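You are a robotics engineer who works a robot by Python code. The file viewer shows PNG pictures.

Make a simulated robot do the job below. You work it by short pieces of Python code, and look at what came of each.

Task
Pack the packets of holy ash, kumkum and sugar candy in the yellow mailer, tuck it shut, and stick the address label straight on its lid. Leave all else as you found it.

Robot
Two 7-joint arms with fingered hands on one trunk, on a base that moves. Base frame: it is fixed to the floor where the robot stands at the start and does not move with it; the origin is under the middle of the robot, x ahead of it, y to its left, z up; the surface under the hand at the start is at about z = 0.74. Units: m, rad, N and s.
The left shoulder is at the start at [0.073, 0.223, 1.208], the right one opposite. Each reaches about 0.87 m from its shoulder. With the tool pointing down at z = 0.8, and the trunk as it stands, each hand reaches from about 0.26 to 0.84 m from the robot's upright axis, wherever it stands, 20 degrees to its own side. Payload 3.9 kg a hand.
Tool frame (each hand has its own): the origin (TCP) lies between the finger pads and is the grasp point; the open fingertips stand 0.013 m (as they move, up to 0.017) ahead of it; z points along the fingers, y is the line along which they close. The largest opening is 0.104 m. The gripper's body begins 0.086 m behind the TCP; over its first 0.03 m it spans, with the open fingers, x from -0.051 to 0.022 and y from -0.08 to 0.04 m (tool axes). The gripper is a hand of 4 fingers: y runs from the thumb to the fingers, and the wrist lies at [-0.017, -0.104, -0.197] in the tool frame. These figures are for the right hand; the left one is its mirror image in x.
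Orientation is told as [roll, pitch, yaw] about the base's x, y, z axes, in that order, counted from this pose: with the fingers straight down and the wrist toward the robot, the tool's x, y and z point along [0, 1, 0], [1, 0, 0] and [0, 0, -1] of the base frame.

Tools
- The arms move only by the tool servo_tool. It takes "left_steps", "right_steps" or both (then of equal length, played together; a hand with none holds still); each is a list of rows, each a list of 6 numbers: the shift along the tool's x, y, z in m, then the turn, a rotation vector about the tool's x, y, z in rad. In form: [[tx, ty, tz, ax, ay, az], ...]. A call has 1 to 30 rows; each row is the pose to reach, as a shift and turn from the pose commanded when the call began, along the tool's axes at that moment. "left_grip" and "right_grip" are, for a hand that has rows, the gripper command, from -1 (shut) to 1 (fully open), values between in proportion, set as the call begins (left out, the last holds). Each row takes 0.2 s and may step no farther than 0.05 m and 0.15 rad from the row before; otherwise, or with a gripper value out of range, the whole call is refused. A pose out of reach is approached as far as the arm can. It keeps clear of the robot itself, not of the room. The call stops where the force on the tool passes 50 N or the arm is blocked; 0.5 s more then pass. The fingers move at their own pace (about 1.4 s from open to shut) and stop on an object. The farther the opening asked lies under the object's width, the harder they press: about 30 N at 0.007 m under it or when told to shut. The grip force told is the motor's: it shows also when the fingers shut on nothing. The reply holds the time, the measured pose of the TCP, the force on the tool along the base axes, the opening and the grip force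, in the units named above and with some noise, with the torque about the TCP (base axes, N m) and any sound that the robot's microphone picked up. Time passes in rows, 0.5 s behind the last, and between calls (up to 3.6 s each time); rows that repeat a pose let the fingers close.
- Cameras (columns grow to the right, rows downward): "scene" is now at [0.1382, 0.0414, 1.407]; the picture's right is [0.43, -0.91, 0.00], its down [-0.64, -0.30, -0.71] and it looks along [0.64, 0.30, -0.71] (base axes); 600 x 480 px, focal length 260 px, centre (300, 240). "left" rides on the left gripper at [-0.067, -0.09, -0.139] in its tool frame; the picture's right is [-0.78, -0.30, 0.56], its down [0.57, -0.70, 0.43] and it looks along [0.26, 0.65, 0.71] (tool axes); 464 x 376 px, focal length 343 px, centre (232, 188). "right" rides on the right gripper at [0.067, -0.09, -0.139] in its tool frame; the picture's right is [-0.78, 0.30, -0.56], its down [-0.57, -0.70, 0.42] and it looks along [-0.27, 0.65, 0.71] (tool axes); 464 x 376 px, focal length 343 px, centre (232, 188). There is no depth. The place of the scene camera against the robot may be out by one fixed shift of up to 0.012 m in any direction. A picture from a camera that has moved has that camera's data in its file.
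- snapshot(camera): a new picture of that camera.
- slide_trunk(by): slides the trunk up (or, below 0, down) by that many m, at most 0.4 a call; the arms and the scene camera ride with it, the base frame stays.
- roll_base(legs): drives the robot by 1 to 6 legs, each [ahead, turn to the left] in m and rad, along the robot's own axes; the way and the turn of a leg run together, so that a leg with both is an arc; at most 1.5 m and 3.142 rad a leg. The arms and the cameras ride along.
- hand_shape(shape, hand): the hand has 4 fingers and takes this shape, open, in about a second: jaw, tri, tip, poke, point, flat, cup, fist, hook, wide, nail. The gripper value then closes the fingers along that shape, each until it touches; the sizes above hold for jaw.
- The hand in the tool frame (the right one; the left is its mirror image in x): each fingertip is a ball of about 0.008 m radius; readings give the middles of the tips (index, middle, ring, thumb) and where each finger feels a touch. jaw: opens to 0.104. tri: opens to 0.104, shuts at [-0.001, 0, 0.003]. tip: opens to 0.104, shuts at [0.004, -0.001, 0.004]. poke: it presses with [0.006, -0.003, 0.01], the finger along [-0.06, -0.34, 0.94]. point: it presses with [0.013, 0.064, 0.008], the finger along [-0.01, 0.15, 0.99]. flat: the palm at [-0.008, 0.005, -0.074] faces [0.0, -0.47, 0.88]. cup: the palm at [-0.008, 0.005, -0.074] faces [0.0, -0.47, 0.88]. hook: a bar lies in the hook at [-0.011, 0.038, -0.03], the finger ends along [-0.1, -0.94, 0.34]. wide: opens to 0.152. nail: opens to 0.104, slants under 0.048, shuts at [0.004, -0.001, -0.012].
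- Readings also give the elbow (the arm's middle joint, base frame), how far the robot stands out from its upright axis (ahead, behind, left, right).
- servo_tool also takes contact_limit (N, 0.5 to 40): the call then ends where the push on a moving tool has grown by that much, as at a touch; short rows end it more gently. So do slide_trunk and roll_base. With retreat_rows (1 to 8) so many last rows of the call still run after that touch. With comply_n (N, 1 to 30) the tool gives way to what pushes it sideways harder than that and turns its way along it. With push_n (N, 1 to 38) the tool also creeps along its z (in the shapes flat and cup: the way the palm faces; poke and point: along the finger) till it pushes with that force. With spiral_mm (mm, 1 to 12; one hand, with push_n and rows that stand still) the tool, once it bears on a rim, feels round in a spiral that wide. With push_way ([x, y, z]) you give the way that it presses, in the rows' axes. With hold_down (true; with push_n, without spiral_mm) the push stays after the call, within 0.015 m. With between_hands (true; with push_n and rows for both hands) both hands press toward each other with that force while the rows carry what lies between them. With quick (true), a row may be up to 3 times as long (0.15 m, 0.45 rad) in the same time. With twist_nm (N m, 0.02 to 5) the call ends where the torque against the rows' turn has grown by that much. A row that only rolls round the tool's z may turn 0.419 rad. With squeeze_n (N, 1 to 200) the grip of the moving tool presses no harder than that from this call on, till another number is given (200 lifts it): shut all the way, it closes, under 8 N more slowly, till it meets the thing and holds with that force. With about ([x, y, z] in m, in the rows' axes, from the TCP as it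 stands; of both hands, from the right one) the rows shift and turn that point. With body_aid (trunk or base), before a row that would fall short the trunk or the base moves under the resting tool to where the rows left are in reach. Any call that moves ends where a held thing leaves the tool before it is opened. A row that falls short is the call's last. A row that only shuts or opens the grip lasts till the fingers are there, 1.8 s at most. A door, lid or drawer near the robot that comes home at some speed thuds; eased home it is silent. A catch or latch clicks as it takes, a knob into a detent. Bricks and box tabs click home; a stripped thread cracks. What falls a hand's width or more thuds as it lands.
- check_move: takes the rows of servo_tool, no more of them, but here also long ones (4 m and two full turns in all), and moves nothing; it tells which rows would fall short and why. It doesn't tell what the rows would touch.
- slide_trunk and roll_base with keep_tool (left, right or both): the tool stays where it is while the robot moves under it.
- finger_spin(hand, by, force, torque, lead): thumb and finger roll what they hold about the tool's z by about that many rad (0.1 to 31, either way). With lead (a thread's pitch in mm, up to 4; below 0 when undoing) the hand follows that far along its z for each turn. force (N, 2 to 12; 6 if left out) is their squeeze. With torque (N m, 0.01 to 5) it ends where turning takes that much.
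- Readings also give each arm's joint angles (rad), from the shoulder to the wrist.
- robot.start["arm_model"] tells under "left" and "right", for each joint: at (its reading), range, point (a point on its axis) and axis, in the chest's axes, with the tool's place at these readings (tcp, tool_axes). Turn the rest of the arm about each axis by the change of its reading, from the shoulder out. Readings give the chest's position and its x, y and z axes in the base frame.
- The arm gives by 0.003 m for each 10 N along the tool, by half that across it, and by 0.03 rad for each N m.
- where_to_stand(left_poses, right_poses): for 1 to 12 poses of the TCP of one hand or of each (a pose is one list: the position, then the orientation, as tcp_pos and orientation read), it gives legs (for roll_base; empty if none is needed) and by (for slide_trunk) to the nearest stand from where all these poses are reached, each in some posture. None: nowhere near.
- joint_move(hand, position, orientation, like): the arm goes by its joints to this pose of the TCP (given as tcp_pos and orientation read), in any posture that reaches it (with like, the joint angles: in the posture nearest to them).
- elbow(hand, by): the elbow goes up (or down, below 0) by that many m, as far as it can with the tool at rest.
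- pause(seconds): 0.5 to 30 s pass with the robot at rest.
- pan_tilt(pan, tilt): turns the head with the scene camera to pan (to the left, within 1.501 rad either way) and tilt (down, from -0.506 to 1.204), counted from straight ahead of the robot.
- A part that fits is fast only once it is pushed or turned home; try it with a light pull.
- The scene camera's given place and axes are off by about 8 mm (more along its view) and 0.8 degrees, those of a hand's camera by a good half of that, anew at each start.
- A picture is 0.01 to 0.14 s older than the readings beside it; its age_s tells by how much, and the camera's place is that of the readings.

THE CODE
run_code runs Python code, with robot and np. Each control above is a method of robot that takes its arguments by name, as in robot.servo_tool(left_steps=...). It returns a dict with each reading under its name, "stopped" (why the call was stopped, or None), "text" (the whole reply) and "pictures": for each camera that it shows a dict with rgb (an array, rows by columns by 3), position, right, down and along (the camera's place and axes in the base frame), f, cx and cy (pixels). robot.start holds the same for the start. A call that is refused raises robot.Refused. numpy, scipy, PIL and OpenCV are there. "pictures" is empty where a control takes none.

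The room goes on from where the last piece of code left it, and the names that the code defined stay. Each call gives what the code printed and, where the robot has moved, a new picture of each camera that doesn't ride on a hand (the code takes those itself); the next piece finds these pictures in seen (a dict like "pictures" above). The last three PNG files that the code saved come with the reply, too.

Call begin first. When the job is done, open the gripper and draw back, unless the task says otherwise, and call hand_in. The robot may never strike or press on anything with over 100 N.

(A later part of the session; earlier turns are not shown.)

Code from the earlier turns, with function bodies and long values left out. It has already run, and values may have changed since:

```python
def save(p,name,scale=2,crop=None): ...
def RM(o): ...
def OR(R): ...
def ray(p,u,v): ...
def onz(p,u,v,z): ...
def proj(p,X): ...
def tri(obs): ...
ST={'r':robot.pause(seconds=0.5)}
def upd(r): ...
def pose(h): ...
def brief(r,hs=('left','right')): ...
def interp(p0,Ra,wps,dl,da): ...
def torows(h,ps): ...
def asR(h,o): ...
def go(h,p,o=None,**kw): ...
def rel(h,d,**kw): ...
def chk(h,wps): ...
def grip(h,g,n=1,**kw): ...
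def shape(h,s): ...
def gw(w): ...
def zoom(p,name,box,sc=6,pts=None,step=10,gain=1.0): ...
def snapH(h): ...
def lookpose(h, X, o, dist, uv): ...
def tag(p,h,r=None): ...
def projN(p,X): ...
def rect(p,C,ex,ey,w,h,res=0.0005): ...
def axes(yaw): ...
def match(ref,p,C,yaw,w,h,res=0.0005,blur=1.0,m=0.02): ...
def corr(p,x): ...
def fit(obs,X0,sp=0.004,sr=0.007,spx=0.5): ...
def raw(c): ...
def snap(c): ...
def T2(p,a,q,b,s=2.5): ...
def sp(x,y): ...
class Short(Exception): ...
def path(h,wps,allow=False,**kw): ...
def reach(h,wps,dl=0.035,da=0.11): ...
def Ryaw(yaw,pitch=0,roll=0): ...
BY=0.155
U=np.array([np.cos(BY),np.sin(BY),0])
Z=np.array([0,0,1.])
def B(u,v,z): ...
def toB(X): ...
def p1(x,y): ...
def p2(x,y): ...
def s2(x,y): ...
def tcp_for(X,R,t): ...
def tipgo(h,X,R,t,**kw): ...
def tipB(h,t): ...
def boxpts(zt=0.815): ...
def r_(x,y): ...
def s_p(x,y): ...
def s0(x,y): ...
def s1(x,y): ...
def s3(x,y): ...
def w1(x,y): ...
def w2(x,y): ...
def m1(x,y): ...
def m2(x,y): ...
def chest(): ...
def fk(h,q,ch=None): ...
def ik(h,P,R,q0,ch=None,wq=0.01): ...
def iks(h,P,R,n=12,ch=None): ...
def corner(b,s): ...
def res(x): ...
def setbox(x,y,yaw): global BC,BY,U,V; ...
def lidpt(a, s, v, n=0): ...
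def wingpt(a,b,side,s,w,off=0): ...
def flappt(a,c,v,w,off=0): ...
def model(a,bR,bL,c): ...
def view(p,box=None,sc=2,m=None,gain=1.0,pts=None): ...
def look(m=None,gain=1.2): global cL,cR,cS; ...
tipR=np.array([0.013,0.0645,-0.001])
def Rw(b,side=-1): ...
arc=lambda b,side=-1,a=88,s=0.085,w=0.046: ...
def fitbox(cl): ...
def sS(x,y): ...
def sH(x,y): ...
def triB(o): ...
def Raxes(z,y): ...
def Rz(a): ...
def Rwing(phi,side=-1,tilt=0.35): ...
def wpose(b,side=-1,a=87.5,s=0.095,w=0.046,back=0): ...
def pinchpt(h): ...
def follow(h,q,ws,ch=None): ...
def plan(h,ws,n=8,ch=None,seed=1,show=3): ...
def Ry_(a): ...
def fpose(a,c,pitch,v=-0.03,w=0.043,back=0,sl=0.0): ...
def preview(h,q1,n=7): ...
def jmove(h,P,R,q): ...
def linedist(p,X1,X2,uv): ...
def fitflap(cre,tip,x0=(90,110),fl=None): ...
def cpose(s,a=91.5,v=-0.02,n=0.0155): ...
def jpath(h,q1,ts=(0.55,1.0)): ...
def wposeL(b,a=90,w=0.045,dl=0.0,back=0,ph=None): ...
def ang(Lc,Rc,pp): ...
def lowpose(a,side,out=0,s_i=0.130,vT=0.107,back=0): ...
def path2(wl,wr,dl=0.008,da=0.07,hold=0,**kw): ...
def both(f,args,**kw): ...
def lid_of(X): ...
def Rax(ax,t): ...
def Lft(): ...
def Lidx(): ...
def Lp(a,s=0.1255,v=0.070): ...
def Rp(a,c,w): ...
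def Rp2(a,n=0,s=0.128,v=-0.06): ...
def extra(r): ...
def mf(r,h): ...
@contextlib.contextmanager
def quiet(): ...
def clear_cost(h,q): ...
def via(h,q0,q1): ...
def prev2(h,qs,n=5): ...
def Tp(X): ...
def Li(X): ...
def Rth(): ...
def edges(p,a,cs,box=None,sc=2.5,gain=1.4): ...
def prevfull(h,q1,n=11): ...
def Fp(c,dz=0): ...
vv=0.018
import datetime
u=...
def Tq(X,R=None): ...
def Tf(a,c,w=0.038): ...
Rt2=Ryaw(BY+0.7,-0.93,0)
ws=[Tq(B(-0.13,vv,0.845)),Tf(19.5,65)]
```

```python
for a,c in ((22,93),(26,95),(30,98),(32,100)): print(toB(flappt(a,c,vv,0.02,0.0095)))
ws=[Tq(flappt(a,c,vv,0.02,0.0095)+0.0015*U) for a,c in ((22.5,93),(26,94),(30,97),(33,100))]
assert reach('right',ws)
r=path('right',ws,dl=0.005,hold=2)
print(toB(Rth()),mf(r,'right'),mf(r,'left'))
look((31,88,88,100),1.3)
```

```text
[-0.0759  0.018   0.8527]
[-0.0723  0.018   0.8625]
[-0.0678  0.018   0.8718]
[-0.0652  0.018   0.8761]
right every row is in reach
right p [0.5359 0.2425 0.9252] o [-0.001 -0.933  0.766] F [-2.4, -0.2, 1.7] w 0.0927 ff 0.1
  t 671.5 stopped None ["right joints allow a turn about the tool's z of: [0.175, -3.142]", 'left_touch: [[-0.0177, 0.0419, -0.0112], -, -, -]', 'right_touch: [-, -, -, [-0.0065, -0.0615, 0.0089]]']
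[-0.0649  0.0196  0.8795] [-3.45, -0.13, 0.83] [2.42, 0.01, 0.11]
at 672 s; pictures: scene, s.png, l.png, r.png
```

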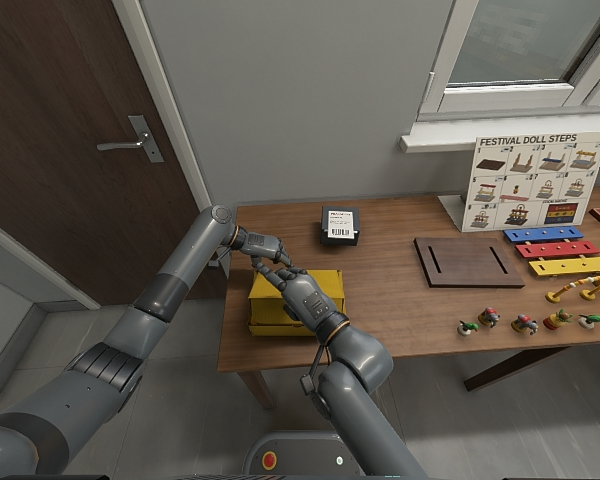

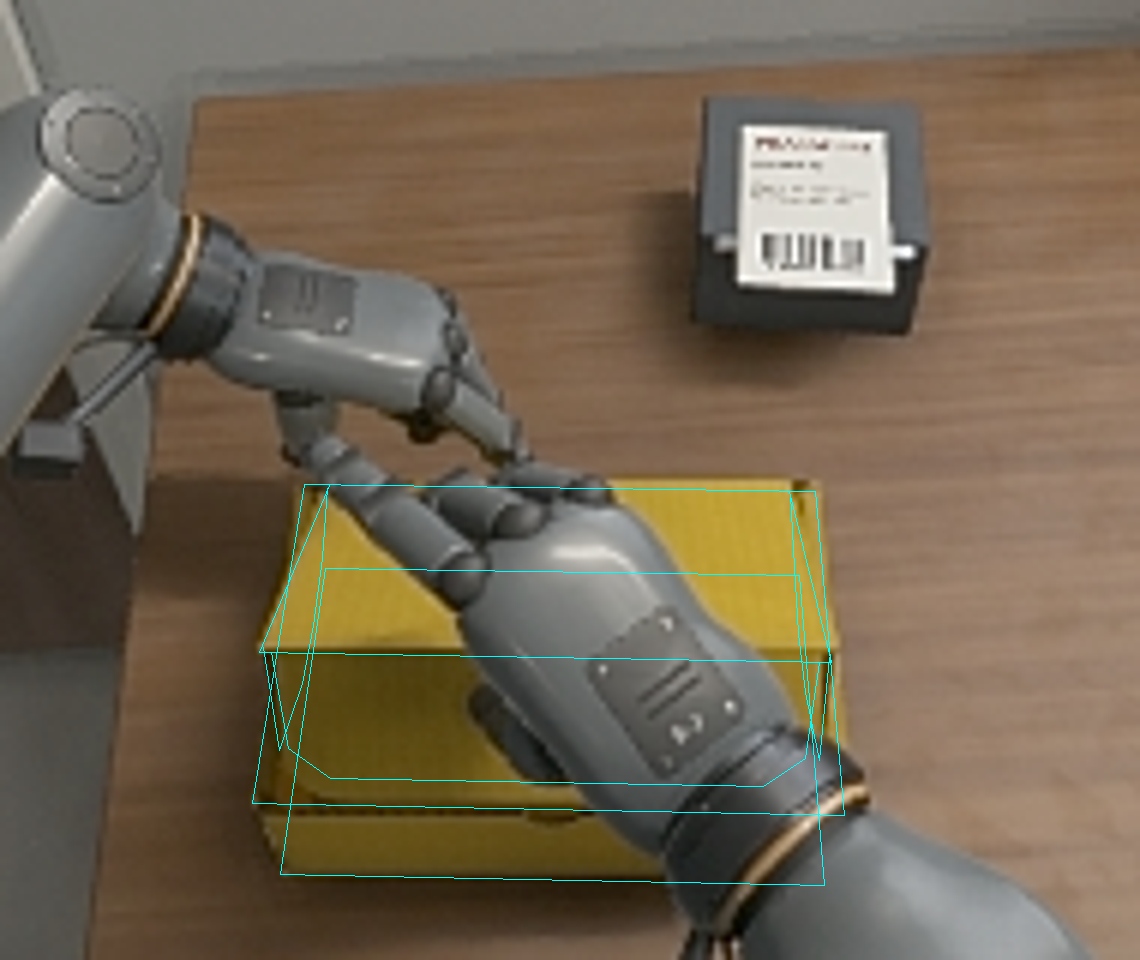

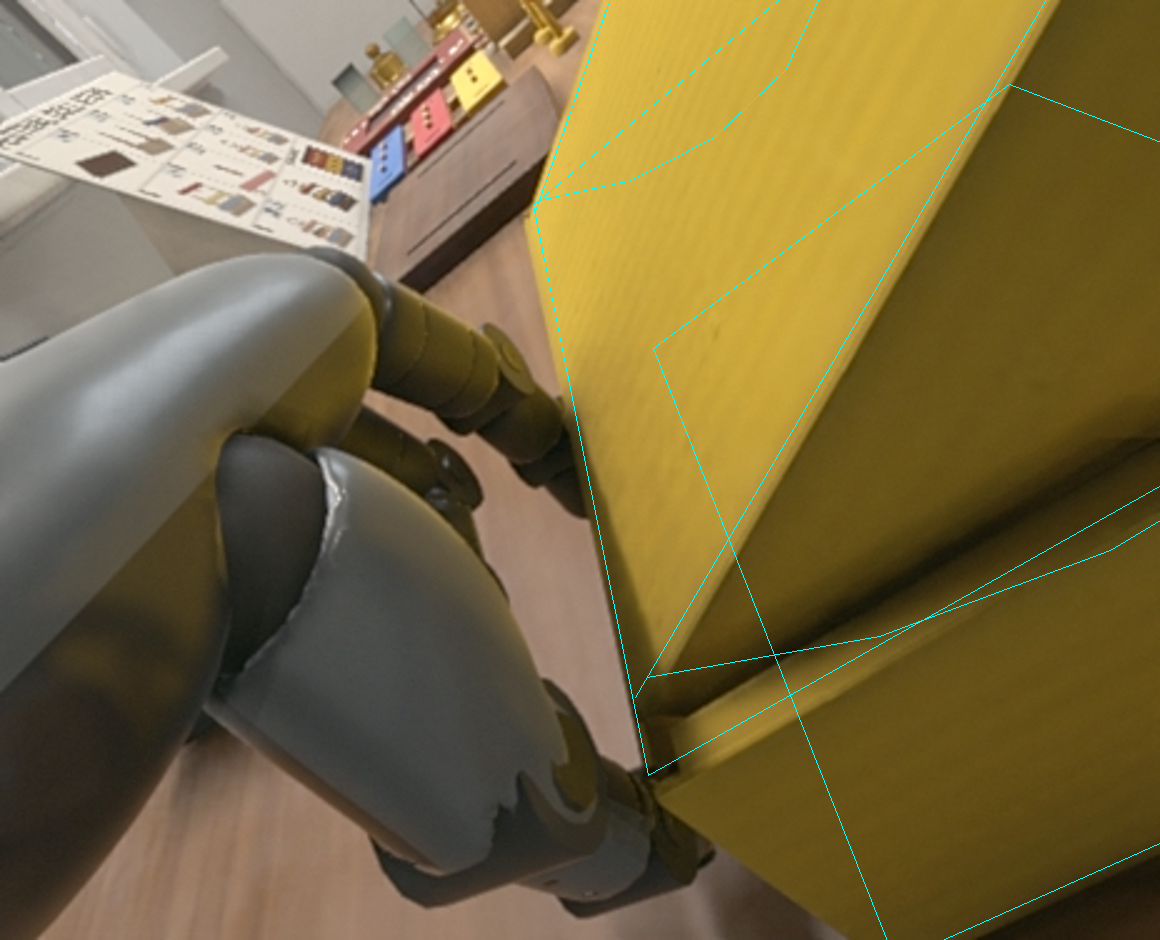

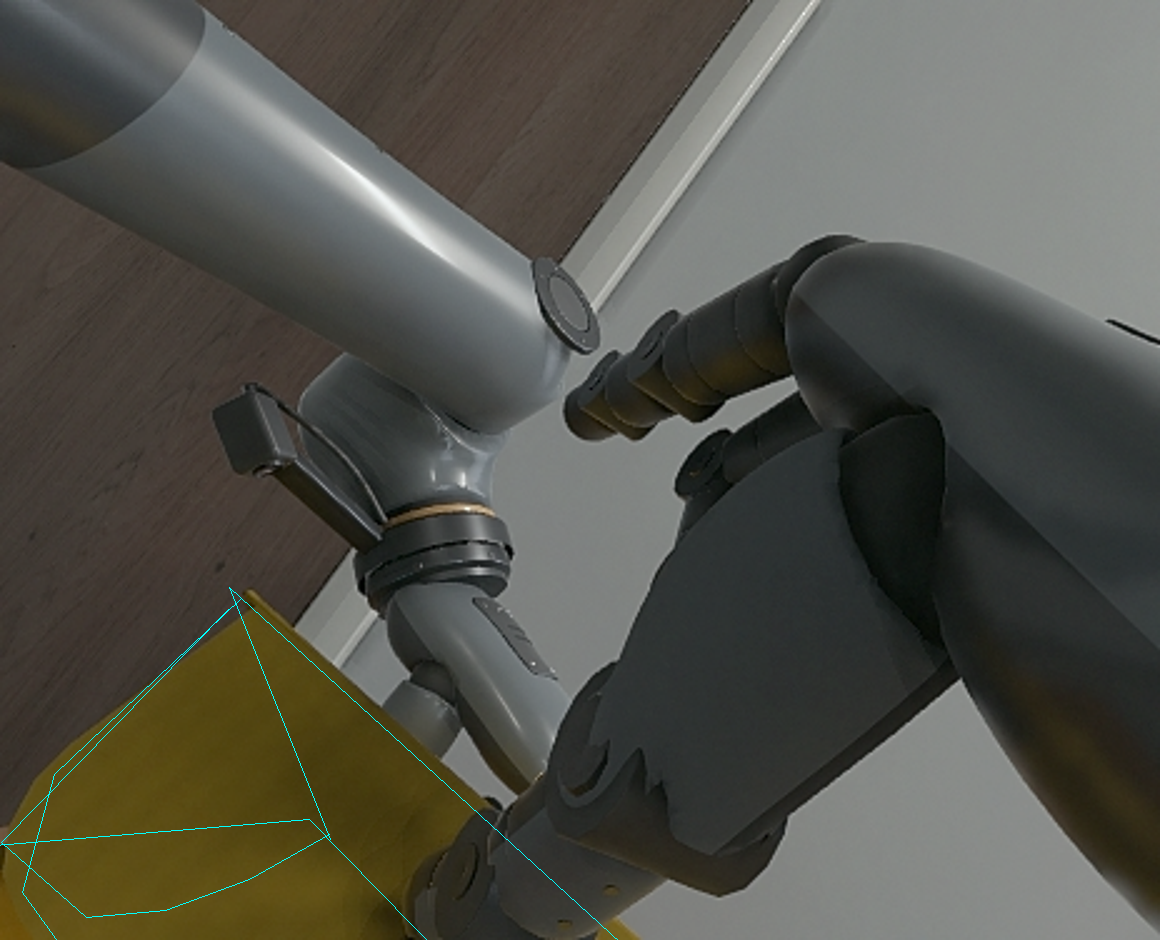

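```python
setbox(0.5805,0.2045,0.075)
X=Rth()
r=path('right',[Tq(X+0.0045*U-0.002*Z)],dl=0.003,hold=2)
print(mf(r,'right'))
cS1,cR1=snap('scene'),snap('right')
r=path('right',[Tq(X-0.012*U),Tq(X-0.04*U-0.01*Z),Tq(B(-0.16,vv,0.85))],dl=0.01,hold=3,allow=True)
cS,cR=snap('scene'),snap('right')
bx=(235,270,360,350)
a=edges(cS1,31,(90,95,100,105,110),bx,9);b=edges(cS,23,(75,80,85,90,95),bx,9)
a.save('s.png');b.save('l.png');edges(cR,23,(75,80,85,90,95)).save('r.png')
```

```text
right p [0.5408 0.2428 0.9232] o [ 0.002 -0.93   0.765] F [-3.8, -0.2, 0.8] w 0.0924 ff 0.1
  t 674.7 stopped None ["right joints allow a turn about the tool's z of: [0.175, -3.142]", 'left_touch: [[-0.0178, 0.0426, -0.0123], -, -, -]', 'right_touch: [-, -, -, [-0.0063, -0.0615, 0.0086]]']
[-3.98, -0.28, 1.26]
right p [0.4447 0.2318 0.8943] o [-0.008 -0.935  0.775] F [0.4, -0.1, 0.3] w 0.1016 ff 0.1
  t 678.0 stopped None ["right joints allow a turn about the tool's z of: [0.175, -3.491]", 'left_touch: [[-0.0187, 0.0411, -0.0121], -, -, -]']
at 678 s; pictures: scene, s.png, l.png, r.png
```

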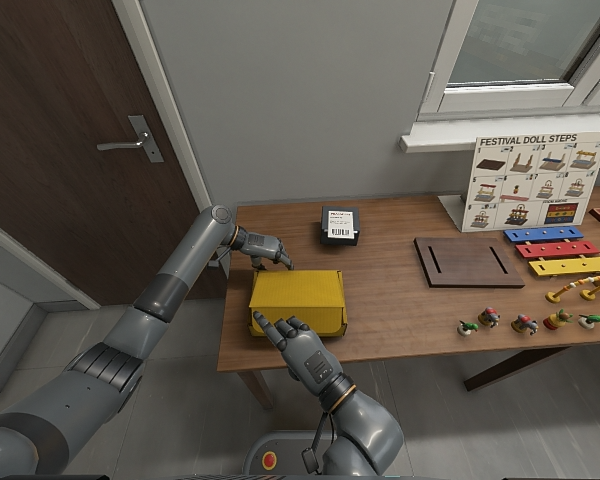

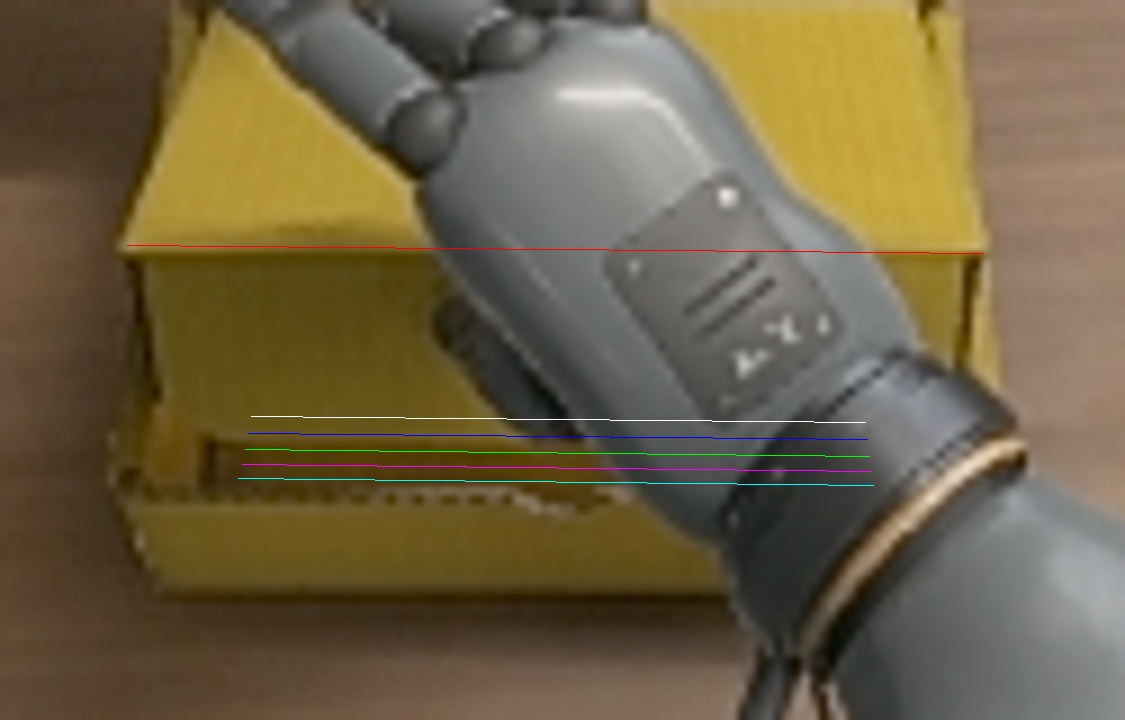

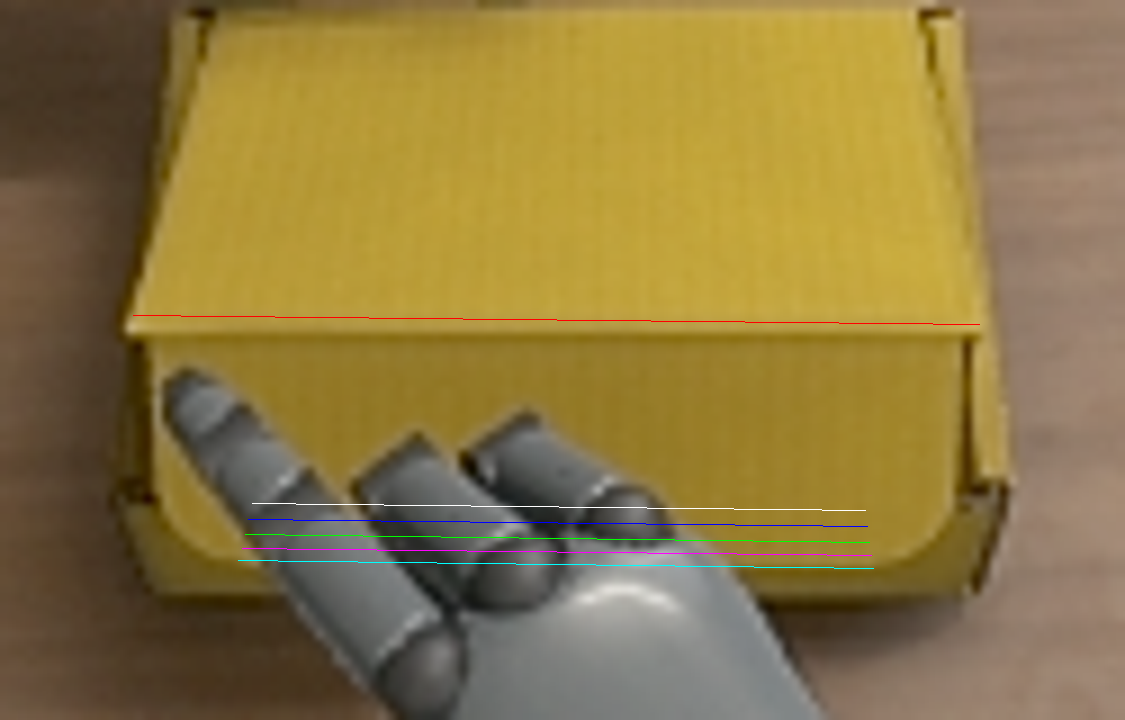

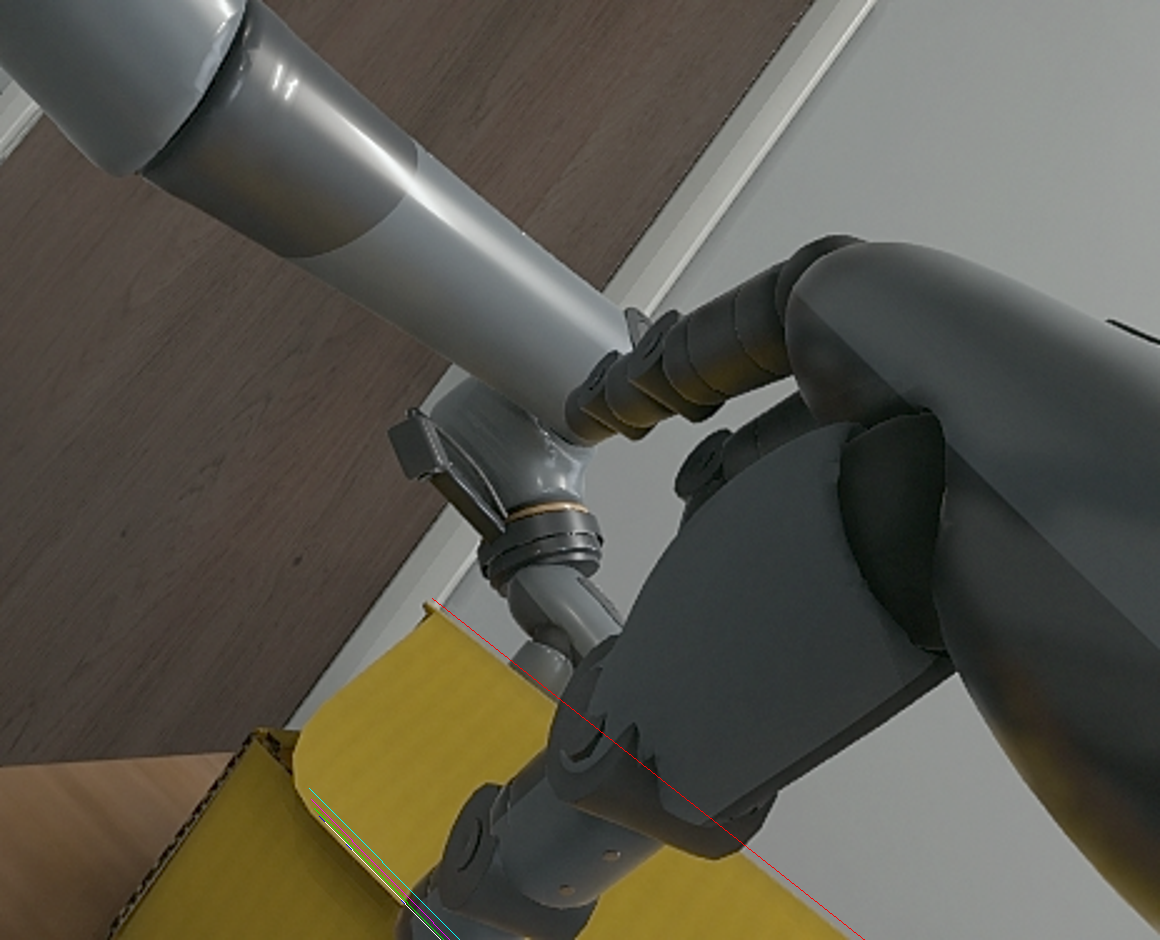

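```python
setbox(0.5785,0.2045,0.075)
ws=[Tq(B(-0.11,vv,0.855)),Tq(flappt(21.5,80,vv,0.025,0.0125))]
assert reach('right',ws)
path('right',ws,dl=0.012)
th0=np.array(ST['r']['right_fingertips'][3])
ws=[Tq(flappt(a,c,vv,0.025,0.0095)+du*U) for a,c,du in ((21.5,82,0),(22,90,0.0005),(26,93,0.001),(31,96,0.0015))]
r=path('right',ws,dl=0.003,hold=2)
print(toB(Rth()),mf(r,'right'),mf(r,'left'))
cS,cR=snap('scene'),snap('right')
edges(cS,30,(85,90,95,100,105),bx,9).save('s.png');edges(cR,30,(85,90,95,100,105)).save('r.png')
```

```text
right every row is in reach
right p [0.5189 0.2404 0.9017] o [-0.009 -0.924  0.778] F [0.5, 0.1, -0.5] w 0.1016 ff 0.1
  t 680.1 stopped None ["right joints allow a turn about the tool's z of: [0.175, -3.142]", 'left_touch: [[-0.019, 0.0422, -0.0114], -, -, -]']
right p [0.5347 0.2415 0.9199] o [ 0.001 -0.929  0.758] F [0.3, -0.1, 0.3] w 0.0999 ff 0.0
  t 683.3 stopped None ["right joints allow a turn about the tool's z of: [0.175, -3.142]", 'left_touch: [[-0.0193, 0.0423, -0.0128], -, -, -]']
[-0.0681  0.0179  0.8707] [-0.35, 0.35, 0.3] [0.25, 0.18, 0.07]
at 683 s; pictures: scene, s.png, r.png
```

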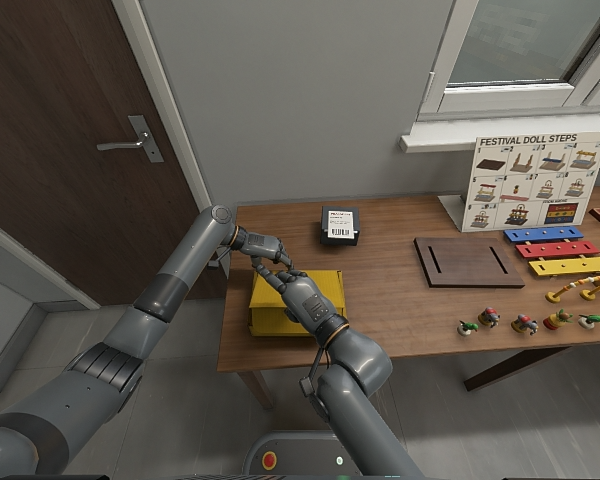

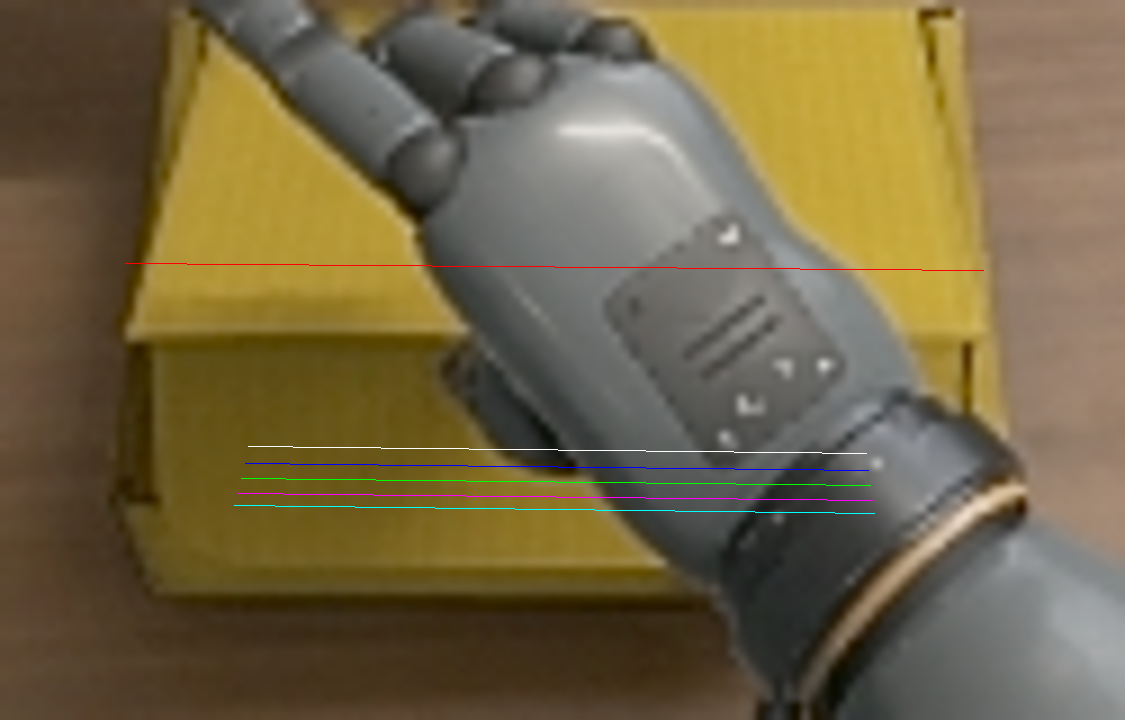

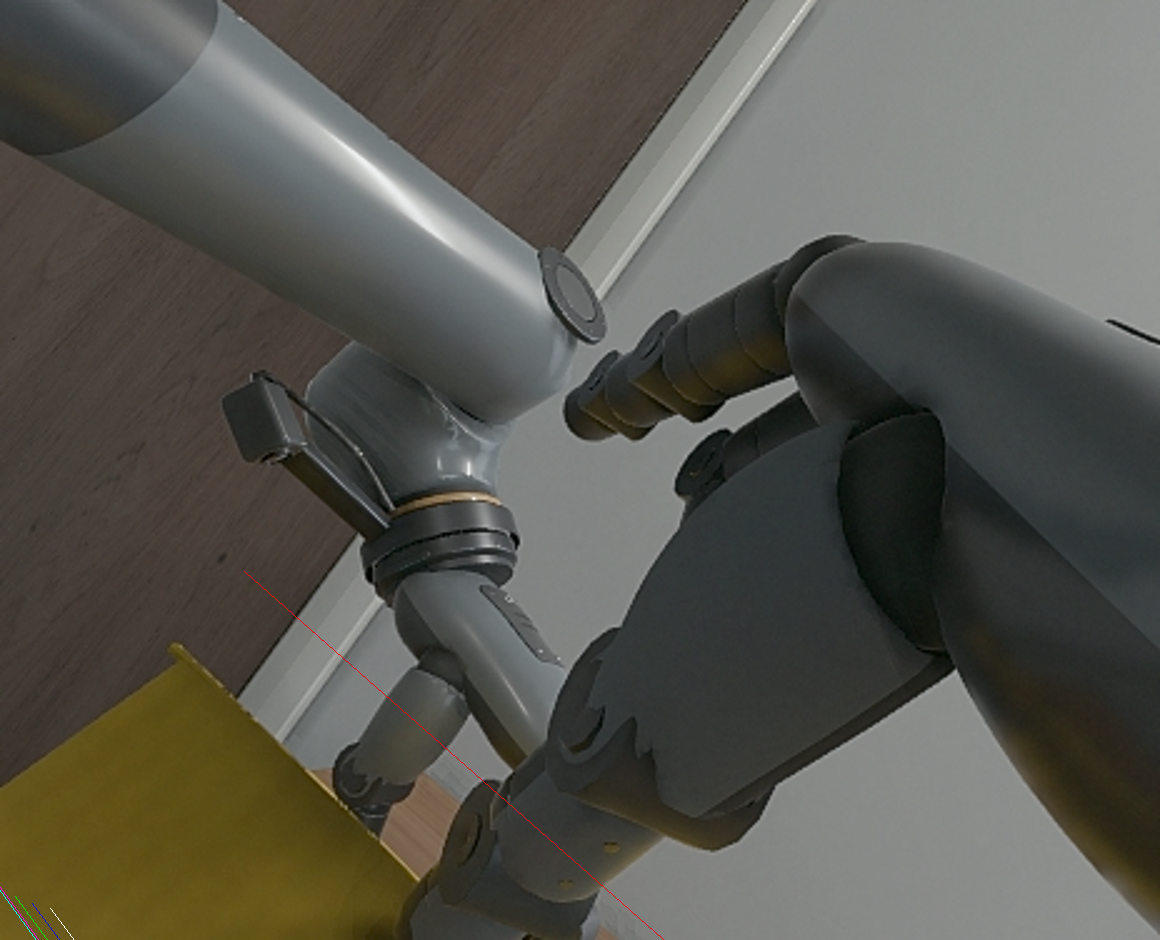

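```python
ws=[Tq(B(-0.10,vv,0.875)),Tp(B(-0.15,0.0,0.84)),Tp(B(-0.125,0.0,0.795)),Tp(B(-0.089,0.0,0.793))]
assert reach('right',ws+[Tp(B(-0.07,0,0.88))])
path('right',ws[:3],dl=0.02);path('right',ws[3:],dl=0.008,hold=1)
print(toB(flappt(21,80,0,0.064)),ST['r']['right_joint angles'])
for u,z in ((-0.088,0.805),(-0.087,0.815),(-0.082,0.823),(-0.076,0.832),(-0.073,0.85),(-0.070,0.868),(-0.068,0.878)):
    with quiet(): r=path('right',[Tp(B(u,0.0,z))],dl=0.004,hold=1,contact_limit=4)
    print(toB(Rth()),r['right_contact_force'],r.get('right_touch'),r['stopped'])
    assert not r['stopped']
look((45,88,88,72),1.3)
```

```text
right every row is in reach
right p [0.457  0.1966 0.8548] o [ 0.05  -1.5    0.509] F [0.7, 0.5, 0.1] w 0.0999 ff 0.1
  t 685.9 stopped None ["right joints allow a turn about the tool's z of: [0.524, -5.061]"]
right p [0.4929 0.1997 0.8526] o [ 0.05  -1.5    0.511] F [-0.4, -0.1, 0.2] w 0.0999 ff 0.0
  t 687.2 stopped None ["right joints allow a turn about the tool's z of: [0.698, -5.061]"]
[-0.0943  0.      0.8113] [-0.468, 0.208, -0.819, 1.632, 0.093, 1.021, -0.3]
[-0.0889 -0.0002  0.8041] [0.0, 0.6, 0.6] None None
[-0.0868 -0.0019  0.8137] [-0.5, 0.9, 0.1] [None, None, None, [-0.0014, -0.0489, -0.0062]] None
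[-0.0845 -0.0019  0.8169] [-0.5, -1.3, 0.5] [None, None, None, [-0.0013, -0.0483, -0.0118]] None
[-0.0787 -0.0031  0.8283] [-0.8, -0.3, -1.4] [None, None, None, [-0.0023, -0.0477, -0.012]] None
[-0.0759 -0.0016  0.8455] [0.2, -0.2, 0.1] [None, None, None, [-0.0026, -0.0493, -0.0121]] None
[-0.0703 -0.0041  0.8617] [-0.5, 0.4, -0.2] [None, None, None, [-0.0018, -0.0472, -0.0118]] None
[-0.0725 -0.0012  0.8736] [-0.4, -1.0, -0.8] [None, None, None, [-0.0009, -0.0493, -0.009]] None
at 696 s; pictures: scene, s.png, l.png, r.png
```

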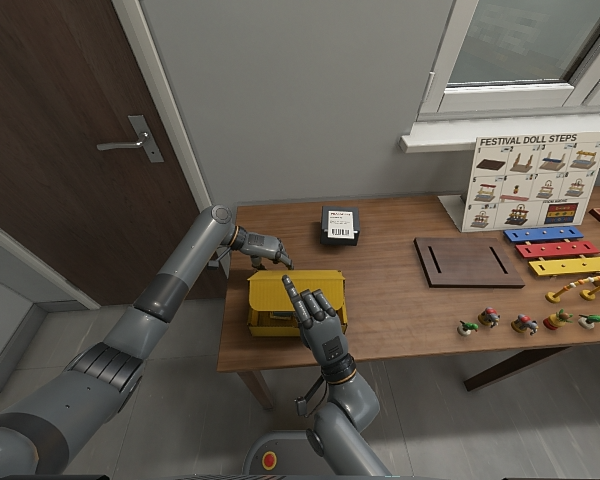

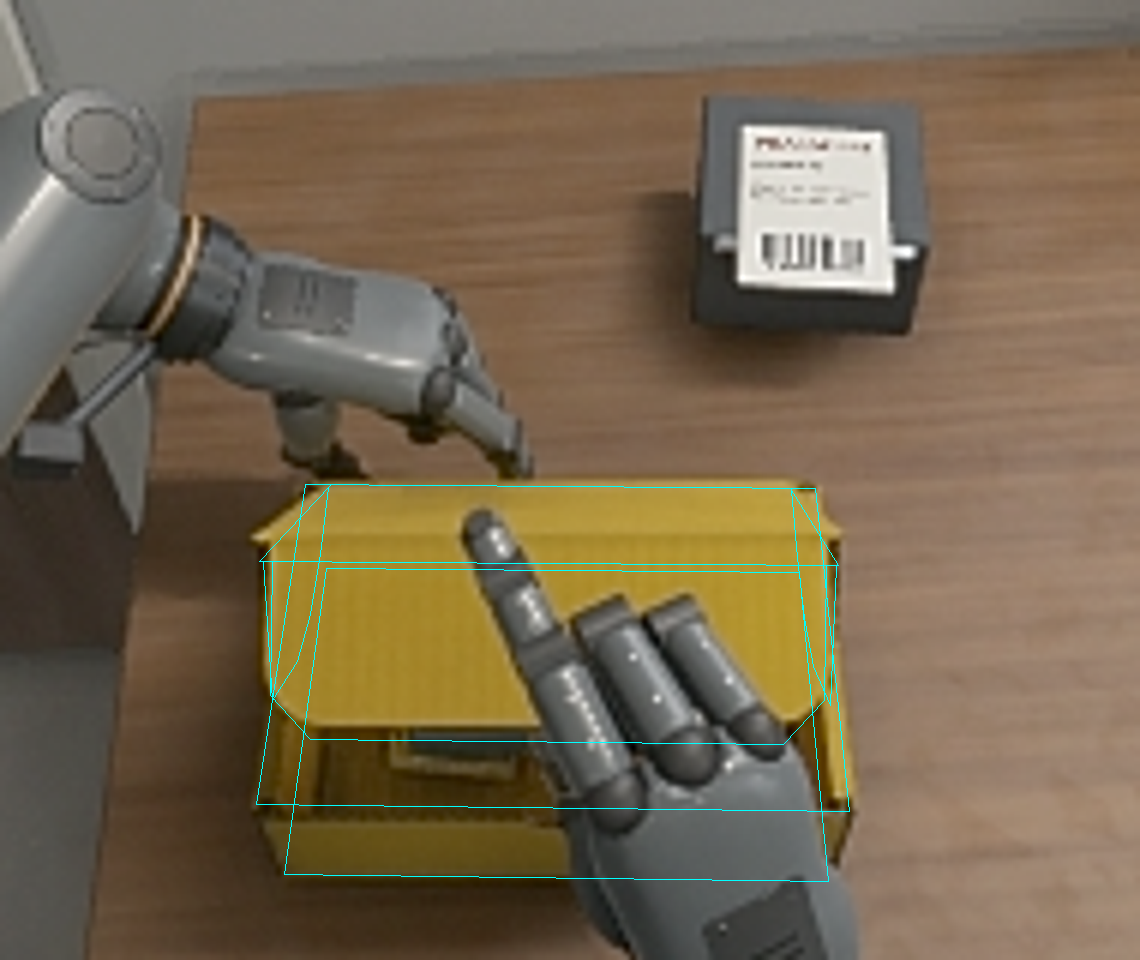

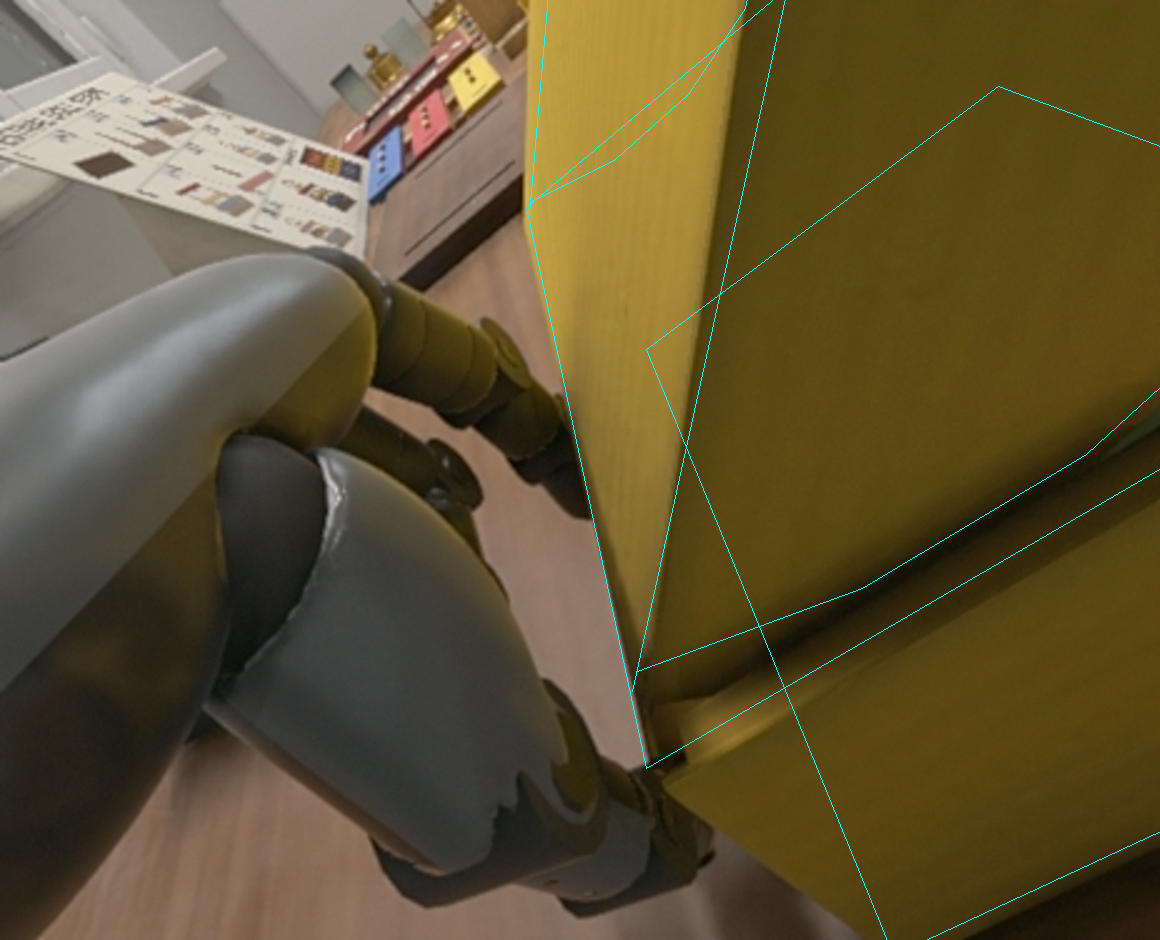

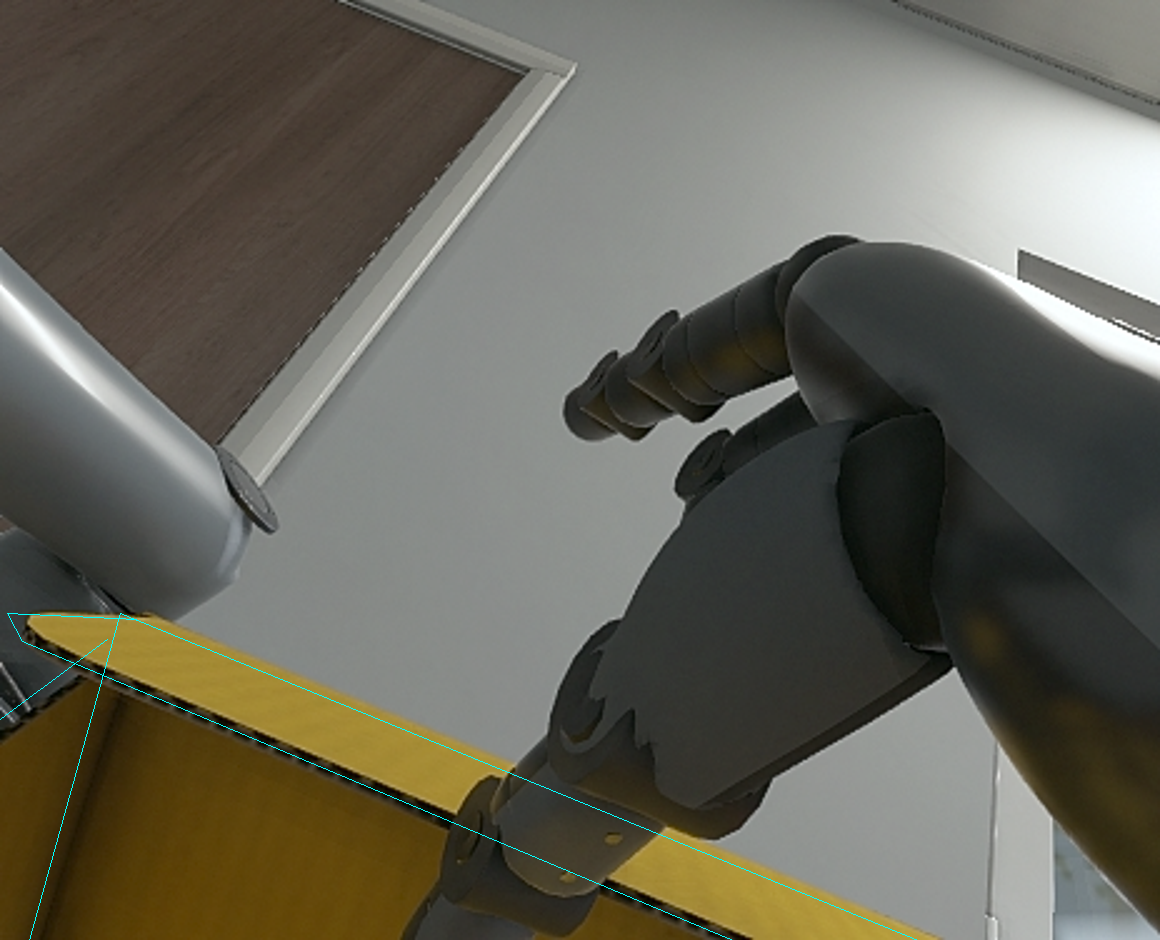

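```python
upd(robot.pause(seconds=8))
path('right',[Tp(B(-0.074,0,0.86)),Tp(B(-0.080,0,0.835)),Tp(B(-0.092,0,0.818)),Tp(B(-0.13,0,0.815))],dl=0.005,hold=3,allow=True)
look((32,88,88,78),1.3)
```

```text
right p [0.4506 0.1964 0.8754] o [ 0.03  -1.494  0.528] F [-0.4, 0.1, 0.0] w 0.0999 ff 0.0
  t 709.8 stopped None ["right joints allow a turn about the tool's z of: [0.524, -4.887]", 'left_touch: [[-0.0187, 0.0416, -0.0115], -, -, -]']
at 710 s; pictures: scene, s.png, l.png, r.png
```

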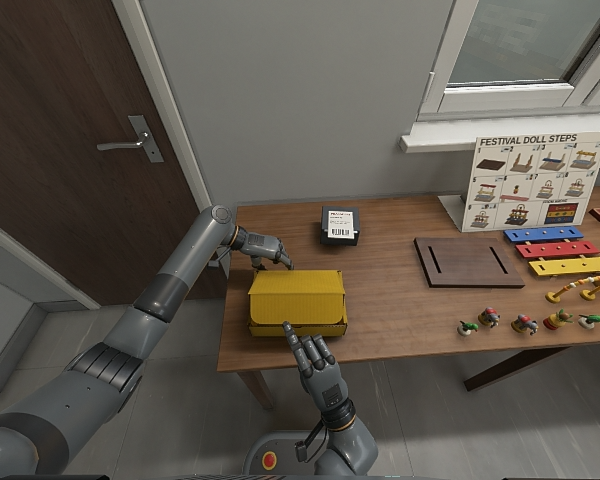

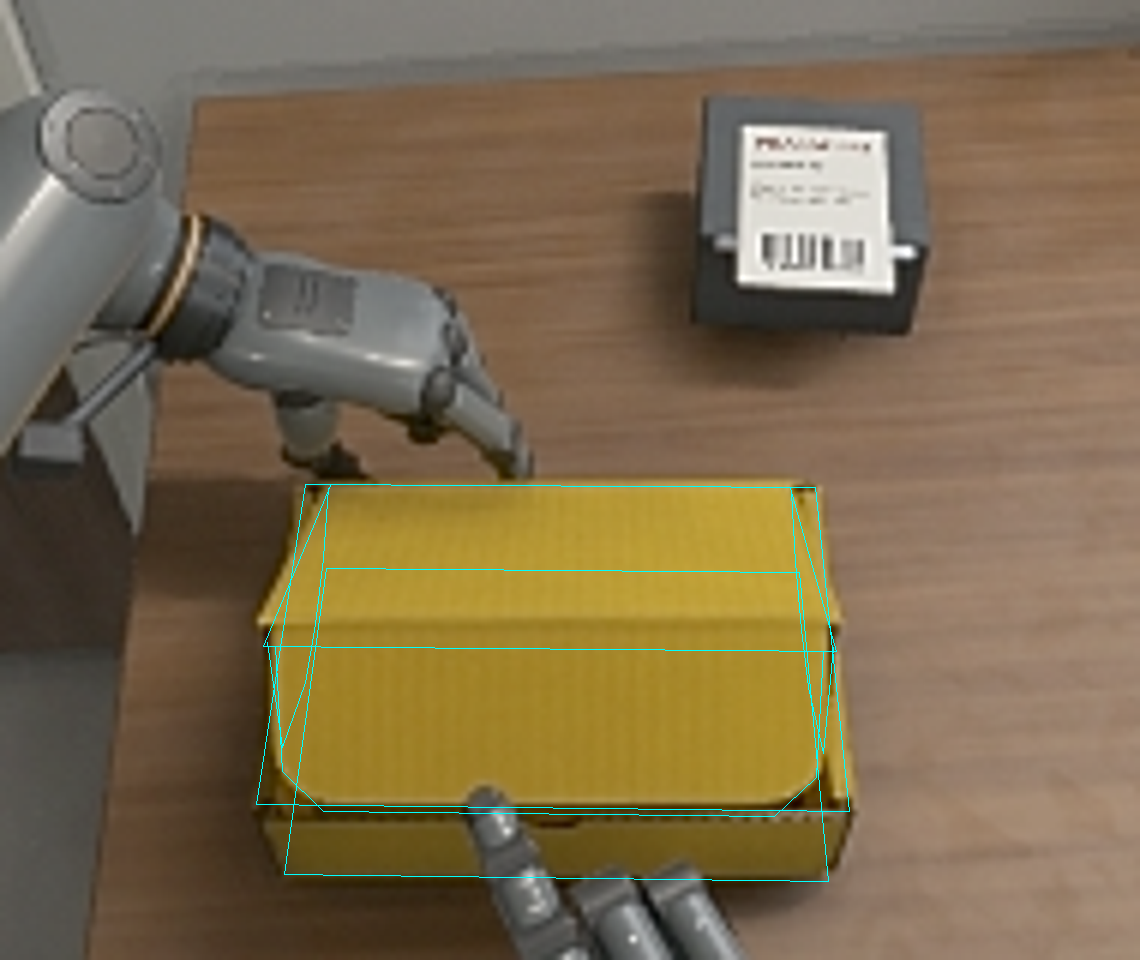

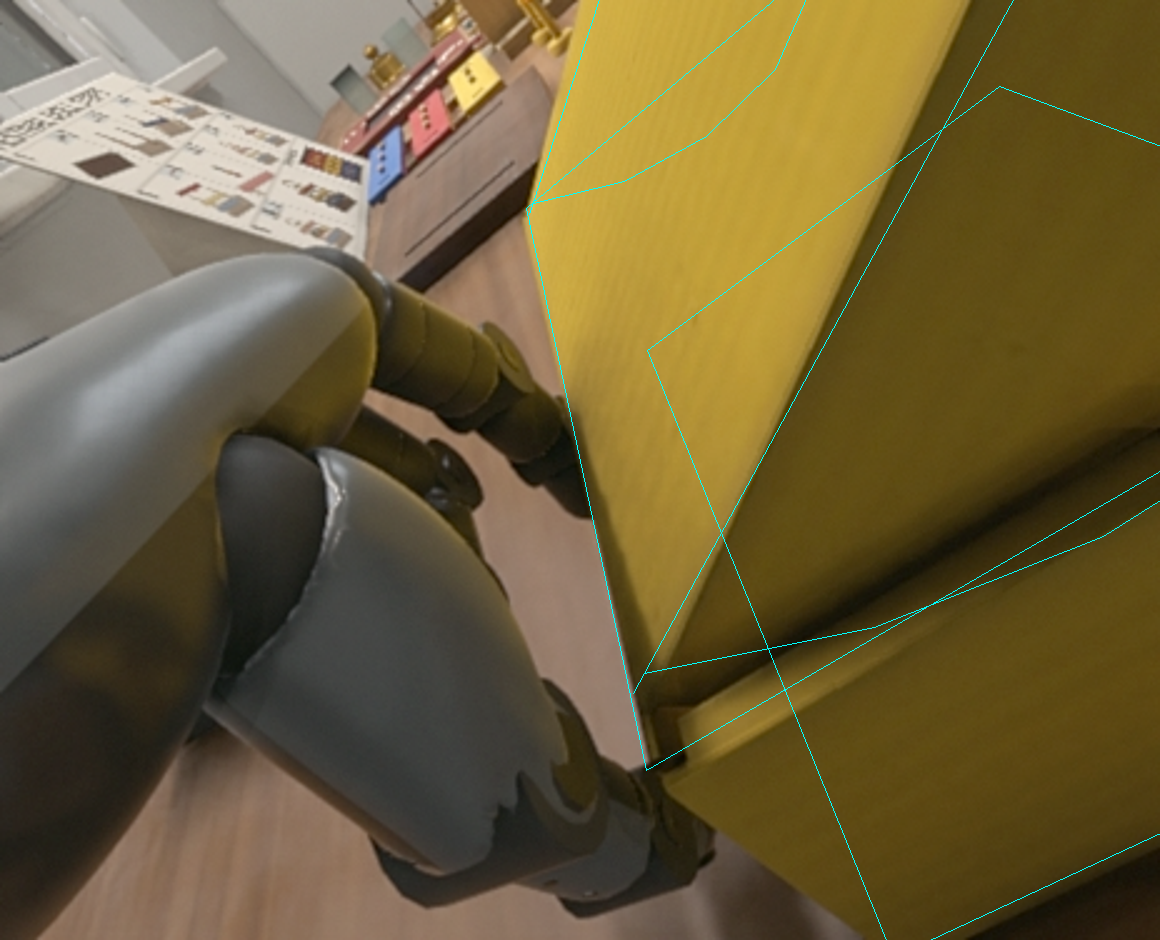

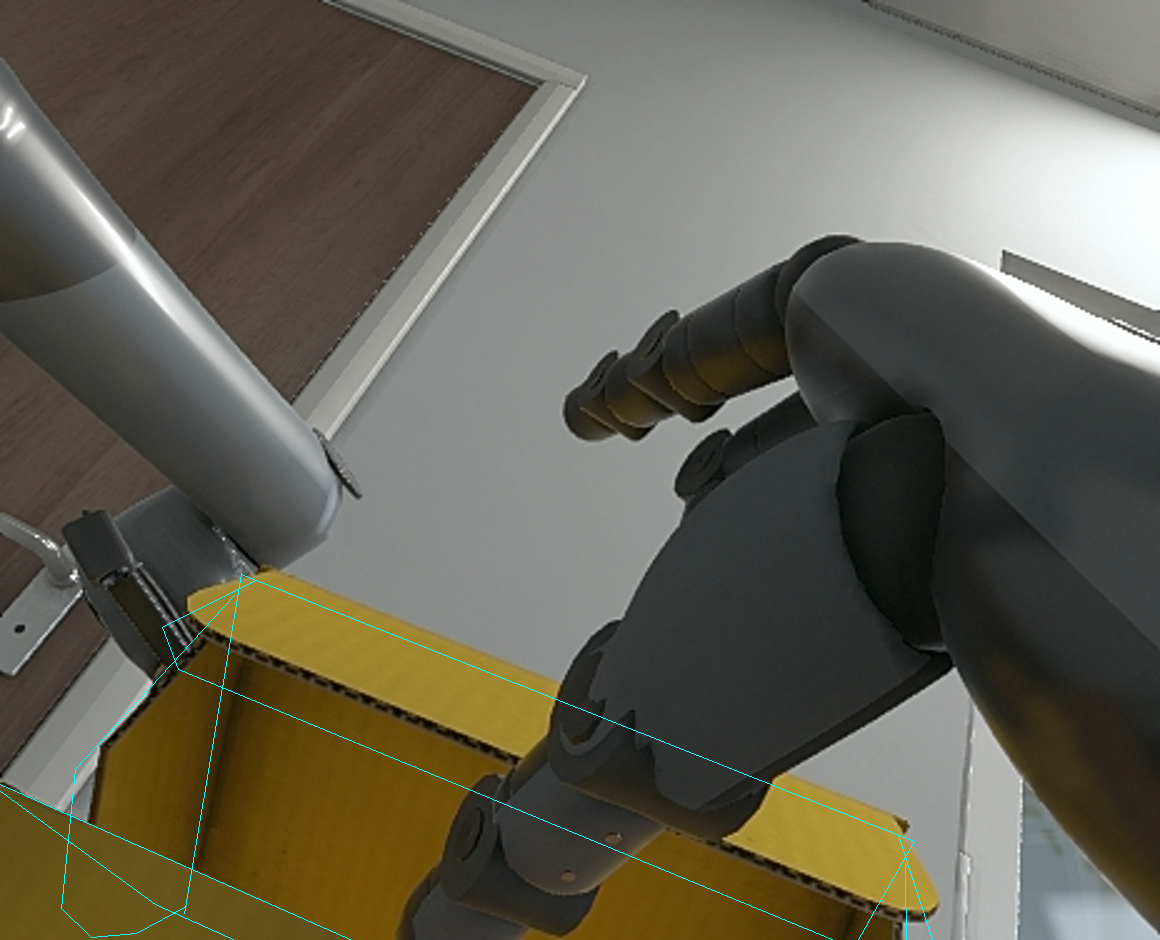

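```python
wl=[Li(B(0.10,0.02,0.80)),Li(B(0.10,0.03,0.89)),Li(B(0.03,0.055,0.925)),Li(lidpt(35.5,0.1255,0.06,-0.025))]
assert reach('left',wl); path('left',wl[:1],dl=0.008,allow=True);path('left',wl[1:],dl=0.025)
path('left',[Lp(33,0.1255,0.06)],dl=0.004,hold=1)
with quiet(): path('right',[Tp(B(-0.17,-0.01,0.81))],dl=0.02)
shape('right','point')
Rf=Ryaw(BY+0.6,-0.85,0);vv=0.035
ws=[(tcp_for(B(-0.14,0.02,0.89),Rf,tipR),Rf),Rp(33,55,0.05)]
assert reach('right',ws+[Rp(29,110,0.05),Rp(23,110,0.046)])
path('right',ws,dl=0.02,hold=1)
print(lid_of(Lidx()),ST['r'].get('left_touch'))
look((33,88,88,75),1.3)
```

```text
left every row is in reach
left p [0.6837 0.2668 0.7935] o [-0.013 -0.286 -1.495] F [-0.1, 0.0, -0.3] w 0.0623 ff 0.1
  t 710.5 stopped None ["left joints allow a turn about the tool's z of: [2.094, -1.92]"]
left p [0.5689 0.3008 0.9003] o [-0.018 -0.284 -1.5  ] F [1.4, -0.6, -0.1] w 0.0623 ff 0.1
  t 713.1 stopped None ["left joints allow a turn about the tool's z of: [2.618, -2.618]"]
left p [0.5559 0.2989 0.8833] o [-0.021 -0.284 -1.491] F [0.3, 0.9, 0.2] w 0.0623 ff 0.1
  t 714.7 stopped None ["left joints allow a turn about the tool's z of: [2.793, -2.443]"]
right point [[0.0126, 0.064, -0.001], [-0.011, -0.0067, -0.053], [-0.03, -0.0106, -0.0549], [0.0206, 0.0323, -0.0269]] 0.0
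right every row is in reach
right p [0.4552 0.1946 0.8341] o [-0.007 -0.85   0.675] F [-0.1, 0.5, 0.1] w 0.0959 ff 0.2
  t 719.8 stopped None ["right joints allow a turn about the tool's z of: [0.175, -3.665]"]
(np.float64(31.985438965883755), np.float64(0.1253282750135237)) None
at 720 s; pictures: scene, s.png, l.png, r.png
```

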